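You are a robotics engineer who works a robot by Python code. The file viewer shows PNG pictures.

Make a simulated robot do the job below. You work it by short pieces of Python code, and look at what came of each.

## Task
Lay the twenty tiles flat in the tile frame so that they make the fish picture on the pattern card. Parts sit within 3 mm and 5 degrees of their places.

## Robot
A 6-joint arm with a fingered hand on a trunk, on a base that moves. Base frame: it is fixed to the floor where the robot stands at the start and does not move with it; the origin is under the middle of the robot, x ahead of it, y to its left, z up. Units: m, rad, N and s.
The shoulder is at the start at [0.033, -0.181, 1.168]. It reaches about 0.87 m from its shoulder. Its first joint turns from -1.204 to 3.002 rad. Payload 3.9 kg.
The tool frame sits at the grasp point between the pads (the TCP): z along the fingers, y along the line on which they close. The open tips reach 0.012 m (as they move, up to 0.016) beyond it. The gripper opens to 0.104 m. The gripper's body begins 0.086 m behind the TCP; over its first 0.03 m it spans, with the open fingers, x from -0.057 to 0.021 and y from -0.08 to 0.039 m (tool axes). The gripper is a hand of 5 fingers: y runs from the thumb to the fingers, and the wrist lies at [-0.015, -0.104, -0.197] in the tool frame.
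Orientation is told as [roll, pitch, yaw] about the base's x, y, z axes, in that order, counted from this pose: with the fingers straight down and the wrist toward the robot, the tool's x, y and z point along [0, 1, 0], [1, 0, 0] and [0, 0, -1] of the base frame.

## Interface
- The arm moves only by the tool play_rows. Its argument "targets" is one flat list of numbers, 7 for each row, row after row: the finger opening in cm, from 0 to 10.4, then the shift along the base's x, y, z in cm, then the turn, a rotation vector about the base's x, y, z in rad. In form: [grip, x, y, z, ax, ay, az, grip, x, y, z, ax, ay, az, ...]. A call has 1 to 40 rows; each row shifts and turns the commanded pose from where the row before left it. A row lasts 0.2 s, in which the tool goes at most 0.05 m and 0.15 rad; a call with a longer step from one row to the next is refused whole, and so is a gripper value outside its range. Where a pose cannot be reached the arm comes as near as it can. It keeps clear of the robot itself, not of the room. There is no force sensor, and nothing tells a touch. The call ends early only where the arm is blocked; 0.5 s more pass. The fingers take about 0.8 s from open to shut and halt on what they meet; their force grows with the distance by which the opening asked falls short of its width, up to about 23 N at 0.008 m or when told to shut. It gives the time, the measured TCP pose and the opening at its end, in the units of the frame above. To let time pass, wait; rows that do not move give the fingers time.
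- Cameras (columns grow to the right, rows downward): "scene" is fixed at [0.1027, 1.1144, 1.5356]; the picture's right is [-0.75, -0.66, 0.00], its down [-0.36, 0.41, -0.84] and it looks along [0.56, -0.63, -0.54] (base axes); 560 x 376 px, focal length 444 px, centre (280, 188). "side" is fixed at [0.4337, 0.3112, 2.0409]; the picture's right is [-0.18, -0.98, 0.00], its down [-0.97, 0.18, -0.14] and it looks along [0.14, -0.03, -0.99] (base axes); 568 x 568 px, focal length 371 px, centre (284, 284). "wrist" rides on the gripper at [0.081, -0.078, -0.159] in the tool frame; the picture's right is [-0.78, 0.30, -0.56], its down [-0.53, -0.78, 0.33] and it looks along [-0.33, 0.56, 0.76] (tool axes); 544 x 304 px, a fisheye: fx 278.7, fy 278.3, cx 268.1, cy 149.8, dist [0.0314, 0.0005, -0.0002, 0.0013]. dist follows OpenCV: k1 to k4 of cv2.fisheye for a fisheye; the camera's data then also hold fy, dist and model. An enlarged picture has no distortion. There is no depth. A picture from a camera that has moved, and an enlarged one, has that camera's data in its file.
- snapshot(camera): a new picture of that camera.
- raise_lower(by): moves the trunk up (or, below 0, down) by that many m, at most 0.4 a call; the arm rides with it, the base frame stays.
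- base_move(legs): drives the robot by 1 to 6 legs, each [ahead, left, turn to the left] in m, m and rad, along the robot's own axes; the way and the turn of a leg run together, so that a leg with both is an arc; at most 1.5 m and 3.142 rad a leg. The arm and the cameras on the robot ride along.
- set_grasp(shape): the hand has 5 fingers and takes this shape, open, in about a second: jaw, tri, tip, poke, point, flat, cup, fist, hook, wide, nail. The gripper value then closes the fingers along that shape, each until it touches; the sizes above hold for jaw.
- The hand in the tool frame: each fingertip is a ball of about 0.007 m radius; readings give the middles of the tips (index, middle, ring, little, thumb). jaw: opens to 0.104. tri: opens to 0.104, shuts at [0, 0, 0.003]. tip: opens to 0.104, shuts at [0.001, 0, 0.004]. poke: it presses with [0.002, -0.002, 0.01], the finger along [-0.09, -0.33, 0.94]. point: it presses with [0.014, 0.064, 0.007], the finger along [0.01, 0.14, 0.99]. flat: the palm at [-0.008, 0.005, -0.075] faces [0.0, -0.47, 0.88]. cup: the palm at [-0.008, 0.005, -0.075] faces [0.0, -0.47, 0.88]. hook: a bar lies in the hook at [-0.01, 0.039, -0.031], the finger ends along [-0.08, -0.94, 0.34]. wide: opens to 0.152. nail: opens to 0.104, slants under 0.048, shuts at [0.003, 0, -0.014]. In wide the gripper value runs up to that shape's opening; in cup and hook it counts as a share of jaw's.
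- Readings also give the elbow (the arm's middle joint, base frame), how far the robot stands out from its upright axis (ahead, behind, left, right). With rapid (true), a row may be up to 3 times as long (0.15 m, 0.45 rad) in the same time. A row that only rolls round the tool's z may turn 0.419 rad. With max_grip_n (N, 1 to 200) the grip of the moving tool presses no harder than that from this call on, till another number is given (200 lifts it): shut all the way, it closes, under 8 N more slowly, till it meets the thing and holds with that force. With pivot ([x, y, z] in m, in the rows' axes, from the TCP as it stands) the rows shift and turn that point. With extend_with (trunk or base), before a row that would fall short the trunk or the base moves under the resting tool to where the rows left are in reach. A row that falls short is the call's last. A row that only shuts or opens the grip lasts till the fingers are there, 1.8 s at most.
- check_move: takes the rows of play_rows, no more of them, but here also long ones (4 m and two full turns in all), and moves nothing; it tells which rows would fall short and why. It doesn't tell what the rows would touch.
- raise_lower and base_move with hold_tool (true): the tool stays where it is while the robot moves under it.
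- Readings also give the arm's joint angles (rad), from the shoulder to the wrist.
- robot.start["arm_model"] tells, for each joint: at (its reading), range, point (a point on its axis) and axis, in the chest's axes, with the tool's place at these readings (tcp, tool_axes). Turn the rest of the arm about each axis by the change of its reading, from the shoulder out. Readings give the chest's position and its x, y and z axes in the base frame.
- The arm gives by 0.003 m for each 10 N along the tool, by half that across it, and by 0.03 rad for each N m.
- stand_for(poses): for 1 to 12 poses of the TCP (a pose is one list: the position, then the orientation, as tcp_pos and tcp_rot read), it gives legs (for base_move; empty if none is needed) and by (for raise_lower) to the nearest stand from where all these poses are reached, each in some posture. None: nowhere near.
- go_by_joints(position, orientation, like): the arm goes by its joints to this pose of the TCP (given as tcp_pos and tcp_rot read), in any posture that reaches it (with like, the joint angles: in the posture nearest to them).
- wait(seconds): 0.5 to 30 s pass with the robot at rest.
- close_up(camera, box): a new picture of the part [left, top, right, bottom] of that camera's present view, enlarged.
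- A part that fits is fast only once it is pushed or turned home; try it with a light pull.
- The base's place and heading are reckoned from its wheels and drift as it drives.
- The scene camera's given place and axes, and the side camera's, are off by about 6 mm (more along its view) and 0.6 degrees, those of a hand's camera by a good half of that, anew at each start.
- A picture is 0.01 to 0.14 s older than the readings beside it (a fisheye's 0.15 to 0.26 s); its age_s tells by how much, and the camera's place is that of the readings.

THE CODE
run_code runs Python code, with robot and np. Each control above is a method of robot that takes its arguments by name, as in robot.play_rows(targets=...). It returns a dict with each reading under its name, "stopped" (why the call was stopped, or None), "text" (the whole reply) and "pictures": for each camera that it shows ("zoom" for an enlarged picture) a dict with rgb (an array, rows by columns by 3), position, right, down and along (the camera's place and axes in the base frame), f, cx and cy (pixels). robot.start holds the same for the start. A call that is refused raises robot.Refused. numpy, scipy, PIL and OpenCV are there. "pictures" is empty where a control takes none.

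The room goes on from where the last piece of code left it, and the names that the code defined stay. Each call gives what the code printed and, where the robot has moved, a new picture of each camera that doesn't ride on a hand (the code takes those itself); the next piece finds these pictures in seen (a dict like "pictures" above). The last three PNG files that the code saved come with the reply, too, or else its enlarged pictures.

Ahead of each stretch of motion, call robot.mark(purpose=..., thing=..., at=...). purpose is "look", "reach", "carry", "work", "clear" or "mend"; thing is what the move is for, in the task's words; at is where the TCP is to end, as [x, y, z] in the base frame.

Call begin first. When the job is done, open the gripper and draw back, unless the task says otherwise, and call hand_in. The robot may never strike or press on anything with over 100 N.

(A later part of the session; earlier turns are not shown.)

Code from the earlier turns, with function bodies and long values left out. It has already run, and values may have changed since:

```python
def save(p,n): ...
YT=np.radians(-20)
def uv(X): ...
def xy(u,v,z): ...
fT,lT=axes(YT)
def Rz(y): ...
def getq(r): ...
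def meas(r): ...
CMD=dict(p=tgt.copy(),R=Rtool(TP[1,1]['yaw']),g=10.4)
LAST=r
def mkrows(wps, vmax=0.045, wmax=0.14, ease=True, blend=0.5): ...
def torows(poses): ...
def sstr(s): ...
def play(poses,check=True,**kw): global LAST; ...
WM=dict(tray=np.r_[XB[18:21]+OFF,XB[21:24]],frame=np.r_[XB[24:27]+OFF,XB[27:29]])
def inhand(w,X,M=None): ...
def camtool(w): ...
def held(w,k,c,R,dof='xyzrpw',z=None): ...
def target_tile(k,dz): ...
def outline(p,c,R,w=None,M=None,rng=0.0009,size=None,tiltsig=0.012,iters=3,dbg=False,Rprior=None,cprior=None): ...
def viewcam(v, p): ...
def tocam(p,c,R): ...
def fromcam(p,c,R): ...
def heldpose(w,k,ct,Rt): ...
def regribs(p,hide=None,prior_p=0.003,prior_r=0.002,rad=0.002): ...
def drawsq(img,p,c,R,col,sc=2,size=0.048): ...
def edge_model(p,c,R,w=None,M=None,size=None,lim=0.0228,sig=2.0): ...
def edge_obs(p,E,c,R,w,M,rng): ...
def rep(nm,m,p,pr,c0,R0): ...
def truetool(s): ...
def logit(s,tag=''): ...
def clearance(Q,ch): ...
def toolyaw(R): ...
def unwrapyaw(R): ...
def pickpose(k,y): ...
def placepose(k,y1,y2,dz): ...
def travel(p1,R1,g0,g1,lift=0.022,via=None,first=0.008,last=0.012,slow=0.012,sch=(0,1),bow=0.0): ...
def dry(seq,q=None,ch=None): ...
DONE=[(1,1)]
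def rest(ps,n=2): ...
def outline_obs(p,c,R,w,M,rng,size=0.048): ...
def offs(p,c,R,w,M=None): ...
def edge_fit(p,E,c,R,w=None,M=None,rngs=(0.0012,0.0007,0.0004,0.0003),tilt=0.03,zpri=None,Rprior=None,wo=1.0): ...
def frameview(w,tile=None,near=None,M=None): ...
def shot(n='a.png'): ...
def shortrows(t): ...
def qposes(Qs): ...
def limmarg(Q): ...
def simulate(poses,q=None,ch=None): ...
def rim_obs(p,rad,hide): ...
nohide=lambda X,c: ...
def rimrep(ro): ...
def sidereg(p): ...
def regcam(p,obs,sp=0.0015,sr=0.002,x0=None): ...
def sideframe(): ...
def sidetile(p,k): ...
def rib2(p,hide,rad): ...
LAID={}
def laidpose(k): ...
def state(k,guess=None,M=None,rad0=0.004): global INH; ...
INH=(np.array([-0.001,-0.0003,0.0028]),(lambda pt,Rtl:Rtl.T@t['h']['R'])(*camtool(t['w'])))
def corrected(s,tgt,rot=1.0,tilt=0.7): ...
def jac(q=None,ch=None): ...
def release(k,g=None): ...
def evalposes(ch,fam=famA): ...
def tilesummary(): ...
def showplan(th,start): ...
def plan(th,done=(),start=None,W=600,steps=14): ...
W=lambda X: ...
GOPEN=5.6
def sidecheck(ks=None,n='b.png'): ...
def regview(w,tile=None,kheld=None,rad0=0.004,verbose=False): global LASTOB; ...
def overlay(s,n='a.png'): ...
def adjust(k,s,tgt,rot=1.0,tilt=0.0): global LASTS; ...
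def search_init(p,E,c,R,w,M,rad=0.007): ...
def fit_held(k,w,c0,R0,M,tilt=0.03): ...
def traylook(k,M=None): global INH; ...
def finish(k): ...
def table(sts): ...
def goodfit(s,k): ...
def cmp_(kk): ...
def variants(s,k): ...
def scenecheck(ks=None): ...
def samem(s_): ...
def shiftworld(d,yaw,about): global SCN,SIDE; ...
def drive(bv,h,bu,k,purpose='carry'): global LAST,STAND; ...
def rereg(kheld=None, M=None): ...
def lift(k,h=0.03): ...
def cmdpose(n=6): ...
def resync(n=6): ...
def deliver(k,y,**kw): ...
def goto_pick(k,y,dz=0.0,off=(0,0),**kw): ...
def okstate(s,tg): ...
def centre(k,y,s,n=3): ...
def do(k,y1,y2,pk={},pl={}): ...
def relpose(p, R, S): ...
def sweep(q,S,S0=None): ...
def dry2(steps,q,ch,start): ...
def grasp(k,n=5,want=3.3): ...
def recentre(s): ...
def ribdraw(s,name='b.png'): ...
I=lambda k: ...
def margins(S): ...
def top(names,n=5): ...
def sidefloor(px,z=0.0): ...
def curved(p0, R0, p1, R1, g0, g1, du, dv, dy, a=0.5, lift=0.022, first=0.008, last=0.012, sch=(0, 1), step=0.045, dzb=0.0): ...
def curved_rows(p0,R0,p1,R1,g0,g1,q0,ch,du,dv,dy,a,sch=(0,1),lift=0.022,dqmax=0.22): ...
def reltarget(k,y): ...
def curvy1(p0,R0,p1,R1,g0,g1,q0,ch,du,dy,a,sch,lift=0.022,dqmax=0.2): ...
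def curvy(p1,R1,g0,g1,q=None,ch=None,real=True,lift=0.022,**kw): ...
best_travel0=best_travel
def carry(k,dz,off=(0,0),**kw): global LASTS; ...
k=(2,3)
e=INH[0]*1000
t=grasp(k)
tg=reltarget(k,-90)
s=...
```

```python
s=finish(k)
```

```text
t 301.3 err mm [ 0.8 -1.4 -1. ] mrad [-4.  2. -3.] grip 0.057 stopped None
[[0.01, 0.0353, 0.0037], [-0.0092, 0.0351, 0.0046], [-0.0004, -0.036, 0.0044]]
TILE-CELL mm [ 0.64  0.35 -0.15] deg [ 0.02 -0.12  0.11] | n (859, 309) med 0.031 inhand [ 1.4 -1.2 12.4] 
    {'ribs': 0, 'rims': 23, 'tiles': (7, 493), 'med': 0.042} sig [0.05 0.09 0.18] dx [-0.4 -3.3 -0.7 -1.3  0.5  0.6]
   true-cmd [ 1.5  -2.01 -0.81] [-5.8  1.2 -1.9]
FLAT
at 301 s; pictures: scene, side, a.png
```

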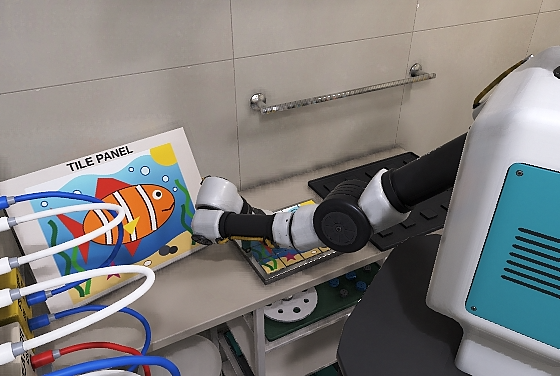

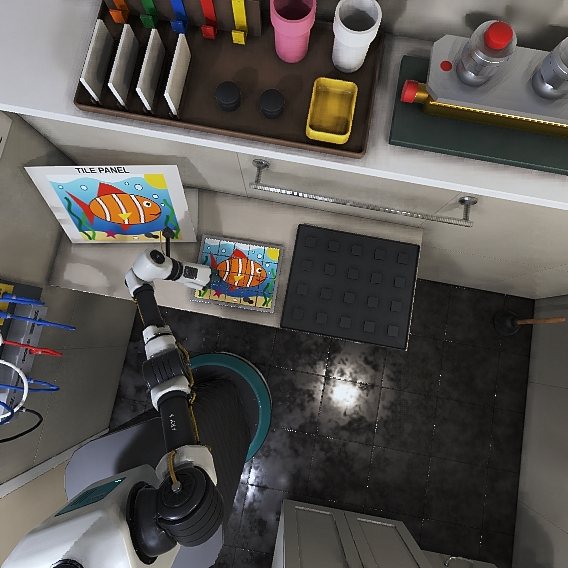

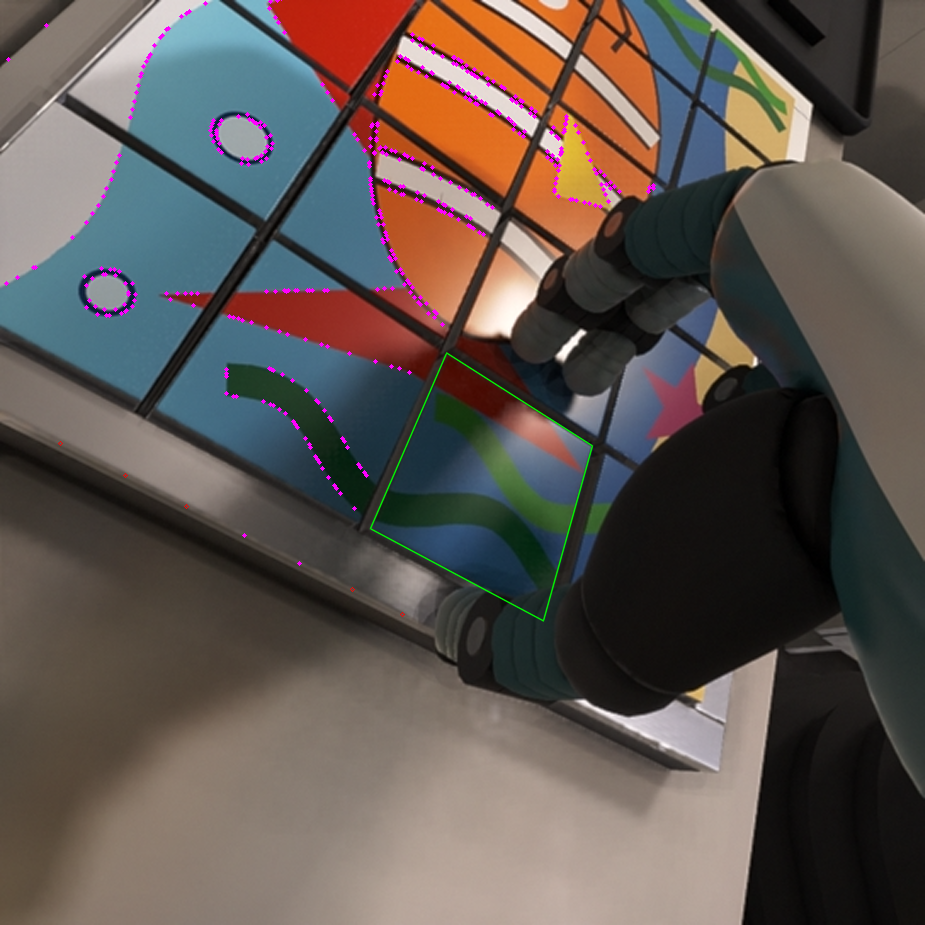

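```python
best_travel=best_travel0
pE=xy(0.33,0.30,0.93); RE=Rz(np.radians(15))@CMD['R']
ps=mkrows([(CMD['p']+[0,0,0.010],CMD['R'],GOPEN,0.012),(CMD['p']+[0,0,0.04]-lT*0.025,CMD['R'],GOPEN,0.035),(pE,RE,9.0,0.045)])
s_=simulate(ps); print(len(ps),sstr(s_),np.round(s_['Q'][-1],2))
for p_,R_,g_ in ps: print(np.round(uv(p_),3),round(np.degrees(toolyaw(R_)-YT)),round(g_,1),end=' ; ')
tx=robot.check_move(targets=torows(ps))['text']; print(tx[:200])
assert tx.startswith('every row is in reach') and s_['lim']>0.05 and s_['clear']>0.03 and s_['sv']>0.025
robot.mark(purpose='clear',thing='tile frame',at=[float(v) for v in pE])
r=play(ps)
sidecheck(list(DONE)); scenecheck(list(DONE))
```

```text
13 err 0.071 lim 0.046 clear 0.090 sv 0.000 dq 0.578 [-0.96  1.52  2.14  0.68 -1.43  2.72]
[0.452 0.725 0.838] -89 5.6 ; [0.452 0.716 0.855] -89 5.6 ; [0.448 0.688 0.875] -88 5.7 ; [0.436 0.647 0.881] -87 6.1 ; [0.423 0.605 0.887] -85 6.4 ; [0.41  0.563 0.893] -83 6.8 ; [0.397 0.521 0.899] -82 7.1 ; [0.385 0.479 0.905] -80 7.5 ; [0.372 0.437 0.911] -79 7.8 ; [0.359 0.395 0.917] -77 8.2 ; [0.346 0.353 0.923] -76 8.6 ; [0.334 0.314 0.928] -74 8.9 ; [0.33 0.3  0.93] -74 9.0 ; would fall short: row 12, 13 (row 12: the arm can't take that pose from this posture; short by 0.042 m and 0.035 rad; no clear posture reaches the last pose from here; it does with the base -0.071 m a
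Traceback (most recent call last):
  File "code146", line 7, in <module>
    assert tx.startswith('every row is in reach') and s_['lim']>0.05 and s_['clear']>0.03 and s_['sv']>0.025
           ^^^^^^^^^^^^^^^^^^^^^^^^^^^^^^^^^^^^^^^^^^^^^^^^^^^^^^^^^^^^^^^^^^^^^^^^^^^^^^^^^^^^^^^^^^^^^^^^^
AssertionError
at 301 s; pictures: scene, side
```

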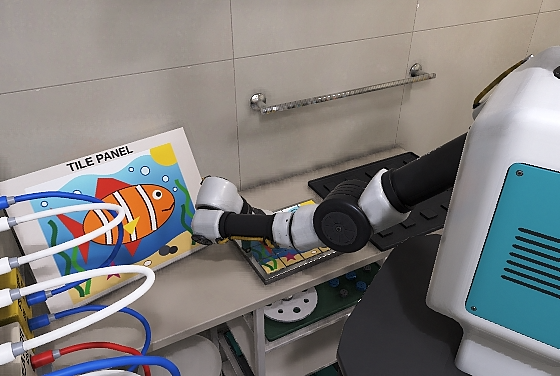

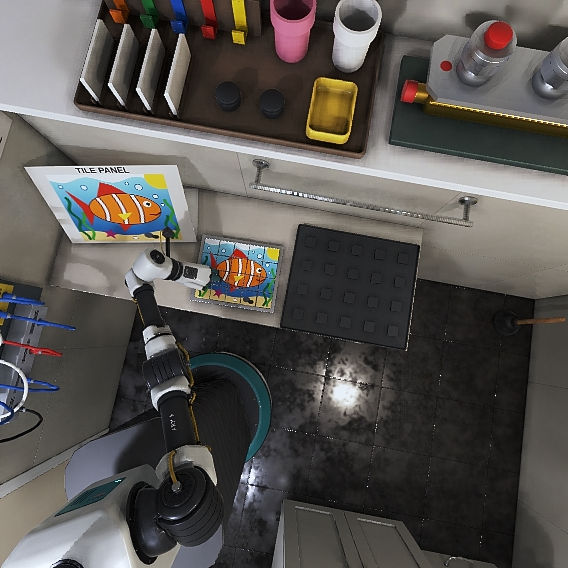

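```python
cands=[]
for u in (0.42,0.46,0.50):
  for z in (0.90,0.92):
    for dy in (15,30,45):
        pE=xy(u,0.28,z); RE=Rz(np.radians(dy))@CMD['R']
        ps=mkrows([(CMD['p']+[0,0,0.010],CMD['R'],GOPEN,0.012),(CMD['p']+[0,0,0.04]-lT*0.025,CMD['R'],GOPEN,0.035),(pE,RE,9.0,0.045)])
        s_=simulate(ps)
        if s_['err']<3e-4 and s_['lim']>0.1 and s_['clear']>0.05 and s_['sv']>0.035 and s_['dq']<0.25: cands.append((z-0.001*dy-0.1*u,u,z,dy,pE,ps,s_))
cands.sort(key=lambda c:-c[0]); print([(c[1:4]) for c in cands])
_,u,z,dy,pE,ps,s_=cands[0]; print(len(ps),sstr(s_))
tx=robot.check_move(targets=torows(ps))['text']; print(tx[:120])
assert tx.startswith('every row is in reach')
robot.mark(purpose='clear',thing='tile frame',at=[float(v) for v in pE])
r=play(ps)
sidecheck(list(DONE)); scenecheck(list(DONE))
```

```text
[(0.46, 0.92, 15), (0.5, 0.92, 15), (0.42, 0.9, 15), (0.5, 0.92, 30), (0.46, 0.9, 15), (0.5, 0.9, 15), (0.5, 0.92, 45), (0.46, 0.9, 30), (0.5, 0.9, 30), (0.5, 0.9, 45)]
13 err 0.000 lim 0.147 clear 0.090 sv 0.056 dq 0.184
every row is in reach
fingertips at the last pose, as now bent (base frame): [[0.536, 0.07, 0.917], [0.518, 0.071, 0.917
t 304.3 err mm [-0.   0.8 -0.2] mrad [1. 3. 5.] grip 0.0927 stopped None
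side (1, 1) (2, 2) [0.38 0.18] 0.46 (872, 379) med 0.072 
side (3, 0) (0, 4) [0.48 0.36] 0.01 (243, 380) med 0.080 
side (0, 0) (0, 1) [-0.36 -0.34] 0.03 (494, 378) med 0.069 
side (0, 2) (1, 4) [0.42 0.3 ] 0.57 (938, 380) med 0.062 
side (0, 3) (3, 4) [ 0.42 -0.27] 0.37 (661, 380) med 0.070 
side (0, 1) (2, 1) [-0.32  0.6 ] -0.01 (833, 378) med 0.053 
side (2, 0) (0, 3) [-0.05  0.45] 0.36 (720, 380) med 0.087 
side (2, 1) (0, 2) [0.18 0.21] -1.22 (364, 380) med 0.082 
side (1, 2) (1, 2) [ 0.19 -0.27] -0.1 (677, 368) med 0.103 
side (3, 1) (2, 4) [-0.25  0.47] 0.65 (842, 365) med 0.054 
side (3, 3) (2, 3) [-0.04  0.68] -0.08 (876, 373) med 0.090 
side (1, 0) (3, 0) [-0.58 -0.22] -0.0 (750, 380) med 0.076 
side (3, 2) (1, 1) [-0.51  0.46] -0.17 (936, 380) med 0.083 
side (2, 2) (1, 3) [ 0.47 -0.17] -0.31 (1033, 368) med 0.094 
side (1, 4) (0, 0) [ 0.2  -0.18] 0.13 (421, 380) med 0.093 
side (0, 4) (3, 3) [-0.23  0.6 ] 0.27 (464, 380) med 0.082 
side (1, 3) (1, 0) [-0.24  0.17] -1.16 (577, 379) med 0.064 
side (2, 4) (3, 1) [0.71 0.62] -0.01 (500, 380) med 0.069 
side (3, 4) (3, 2) [0.4  0.13] -0.12 (563, 378) med 0.062 
side (2, 3) (2, 0) [0.62 0.44] 0.13 (868, 378) med 0.070 
scene (1, 1) (2, 2) height mm 0.14 across -0.09 872 / 872 med 0.07
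scene (3, 0) (0, 4) height mm 0.04 across -0.12 243 / 243 med 0.16
scene (0, 0) (0, 1) height mm 0.07 across -0.06 494 / 494 med 0.10
scene (0, 2) (1, 4) height mm 0.11 across -0.02 938 / 938 med 0.10
scene (0, 3) (3, 4) height mm 0.17 across -0.03 661 / 661 med 0.08
scene (0, 1) (2, 1) height mm 0.08 across -0.13 832 / 834 med 0.09
scene (2, 0) (0, 3) height mm 0.07 across -0.04 720 / 720 med 0.09
scene (2, 1) (0, 2) height mm 0.07 across -0.07 364 / 364 med 0.15
scene (1, 2) (1, 2) height mm 0.07 across -0.13 677 / 677 med 0.08
scene (3, 1) (2, 4) height mm 0.13 across -0.04 842 / 842 med 0.06
scene (3, 3) (2, 3) height mm 0.12 across -0.07 876 / 876 med 0.08
scene (1, 0) (3, 0) height mm 0.12 across -0.17 750 / 750 med 0.07
scene (3, 2) (1, 1) height mm 0.10 across -0.11 937 / 937 med 0.07
scene (2, 2) (1, 3) height mm 0.13 across -0.03 1033 / 1033 med 0.09
scene (1, 4) (0, 0) height mm 0.02 across -0.08 421 / 421 med 0.10
scene (0, 4) (3, 3) height mm 0.18 across -0.09 464 / 464 med 0.10
scene (1, 3) (1, 0) height mm 0.06 across -0.10 577 / 577 med 0.08
scene (2, 4) (3, 1) height mm 0.12 across -0.13 500 / 500 med 0.09
scene (3, 4) (3, 2) height mm 0.15 across -0.10 563 / 563 med 0.10
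scene (2, 3) (2, 0) height mm 0.07 across -0.14 868 / 868 med 0.07
at 304 s; pictures: scene, side, b.png
```

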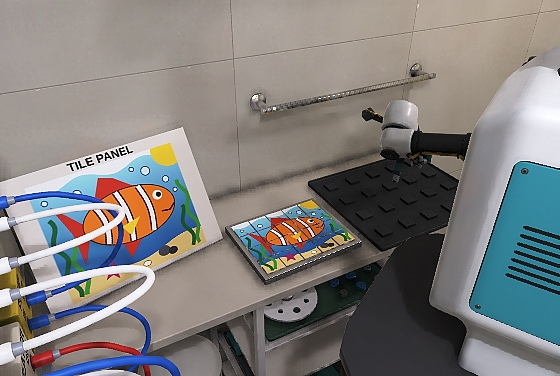

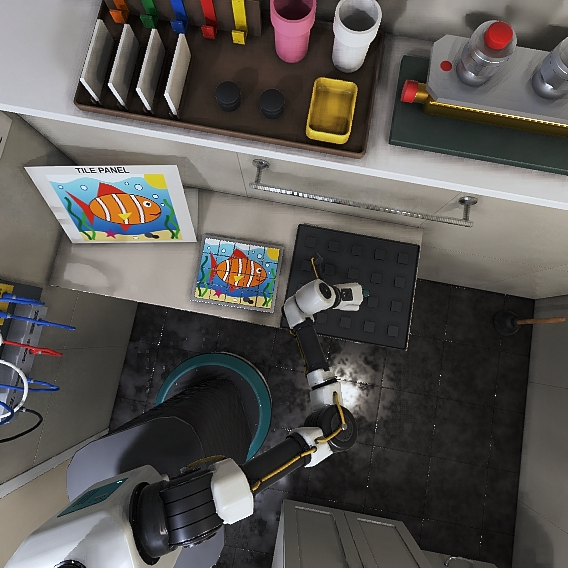

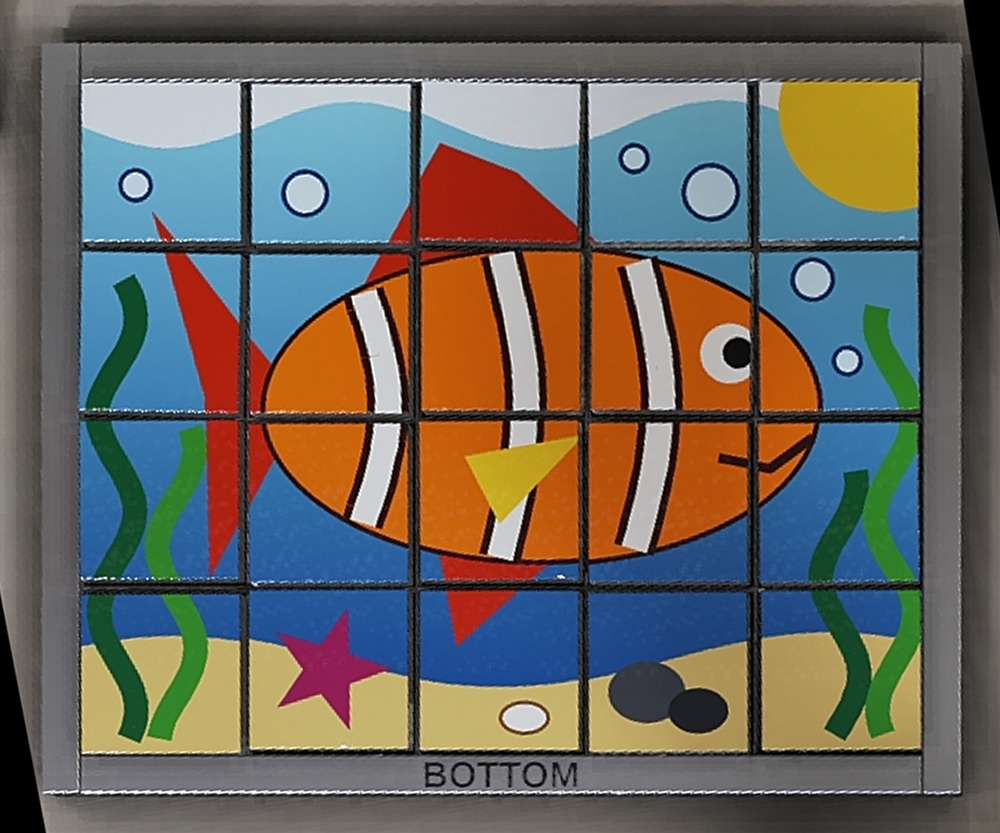

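```python
z=robot.close_up(camera='side',box=[20,140,200,260])['pictures']['zoom']; save(z['rgb'],'a.png')
z=robot.close_up(camera='scene',box=[0,110,380,330])['pictures']['zoom']; save(z['rgb'],'b.png')
a=np.asarray(robot.start['pictures']['side']['rgb']); b=np.asarray(robot.snapshot(camera='side')['pictures']['side']['rgb'])
save(np.hstack([a,b]),'c.png')
```

```text
at 304 s; pictures: a.png, b.png, c.png
```

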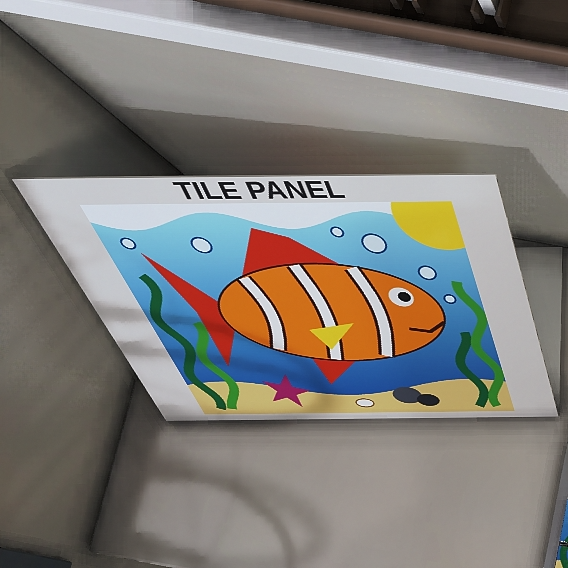

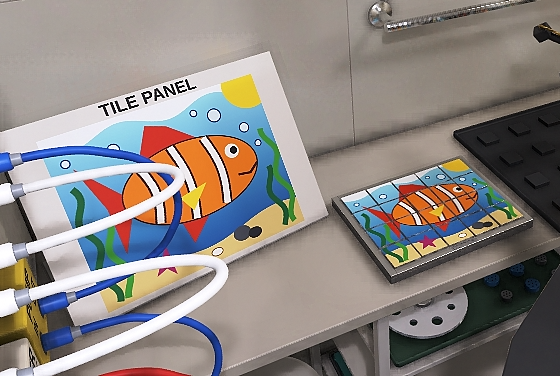

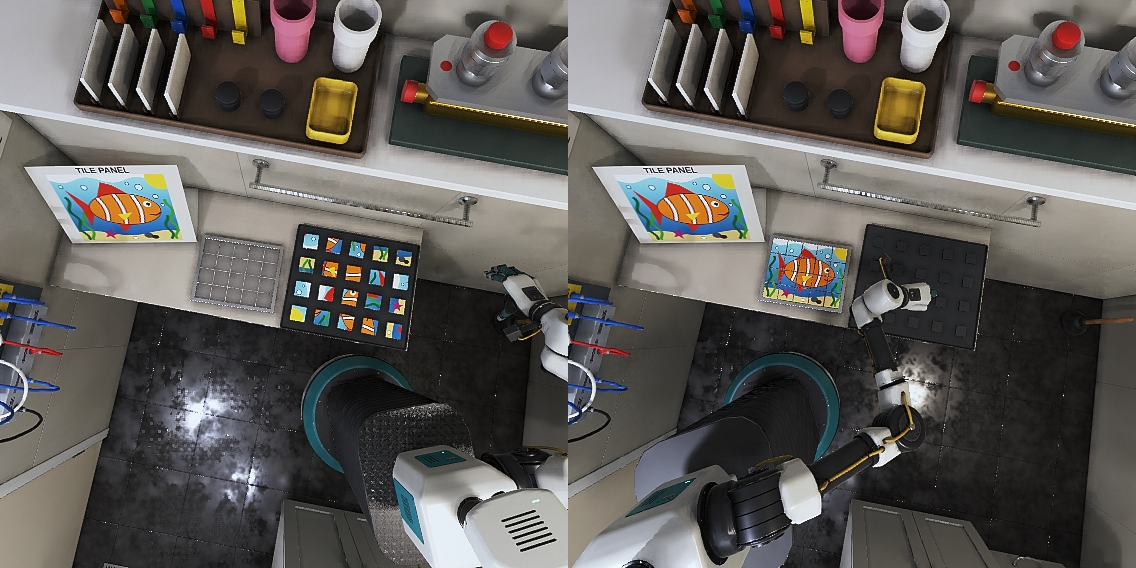

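Request:
hand_in()

```text
Handed in.
```

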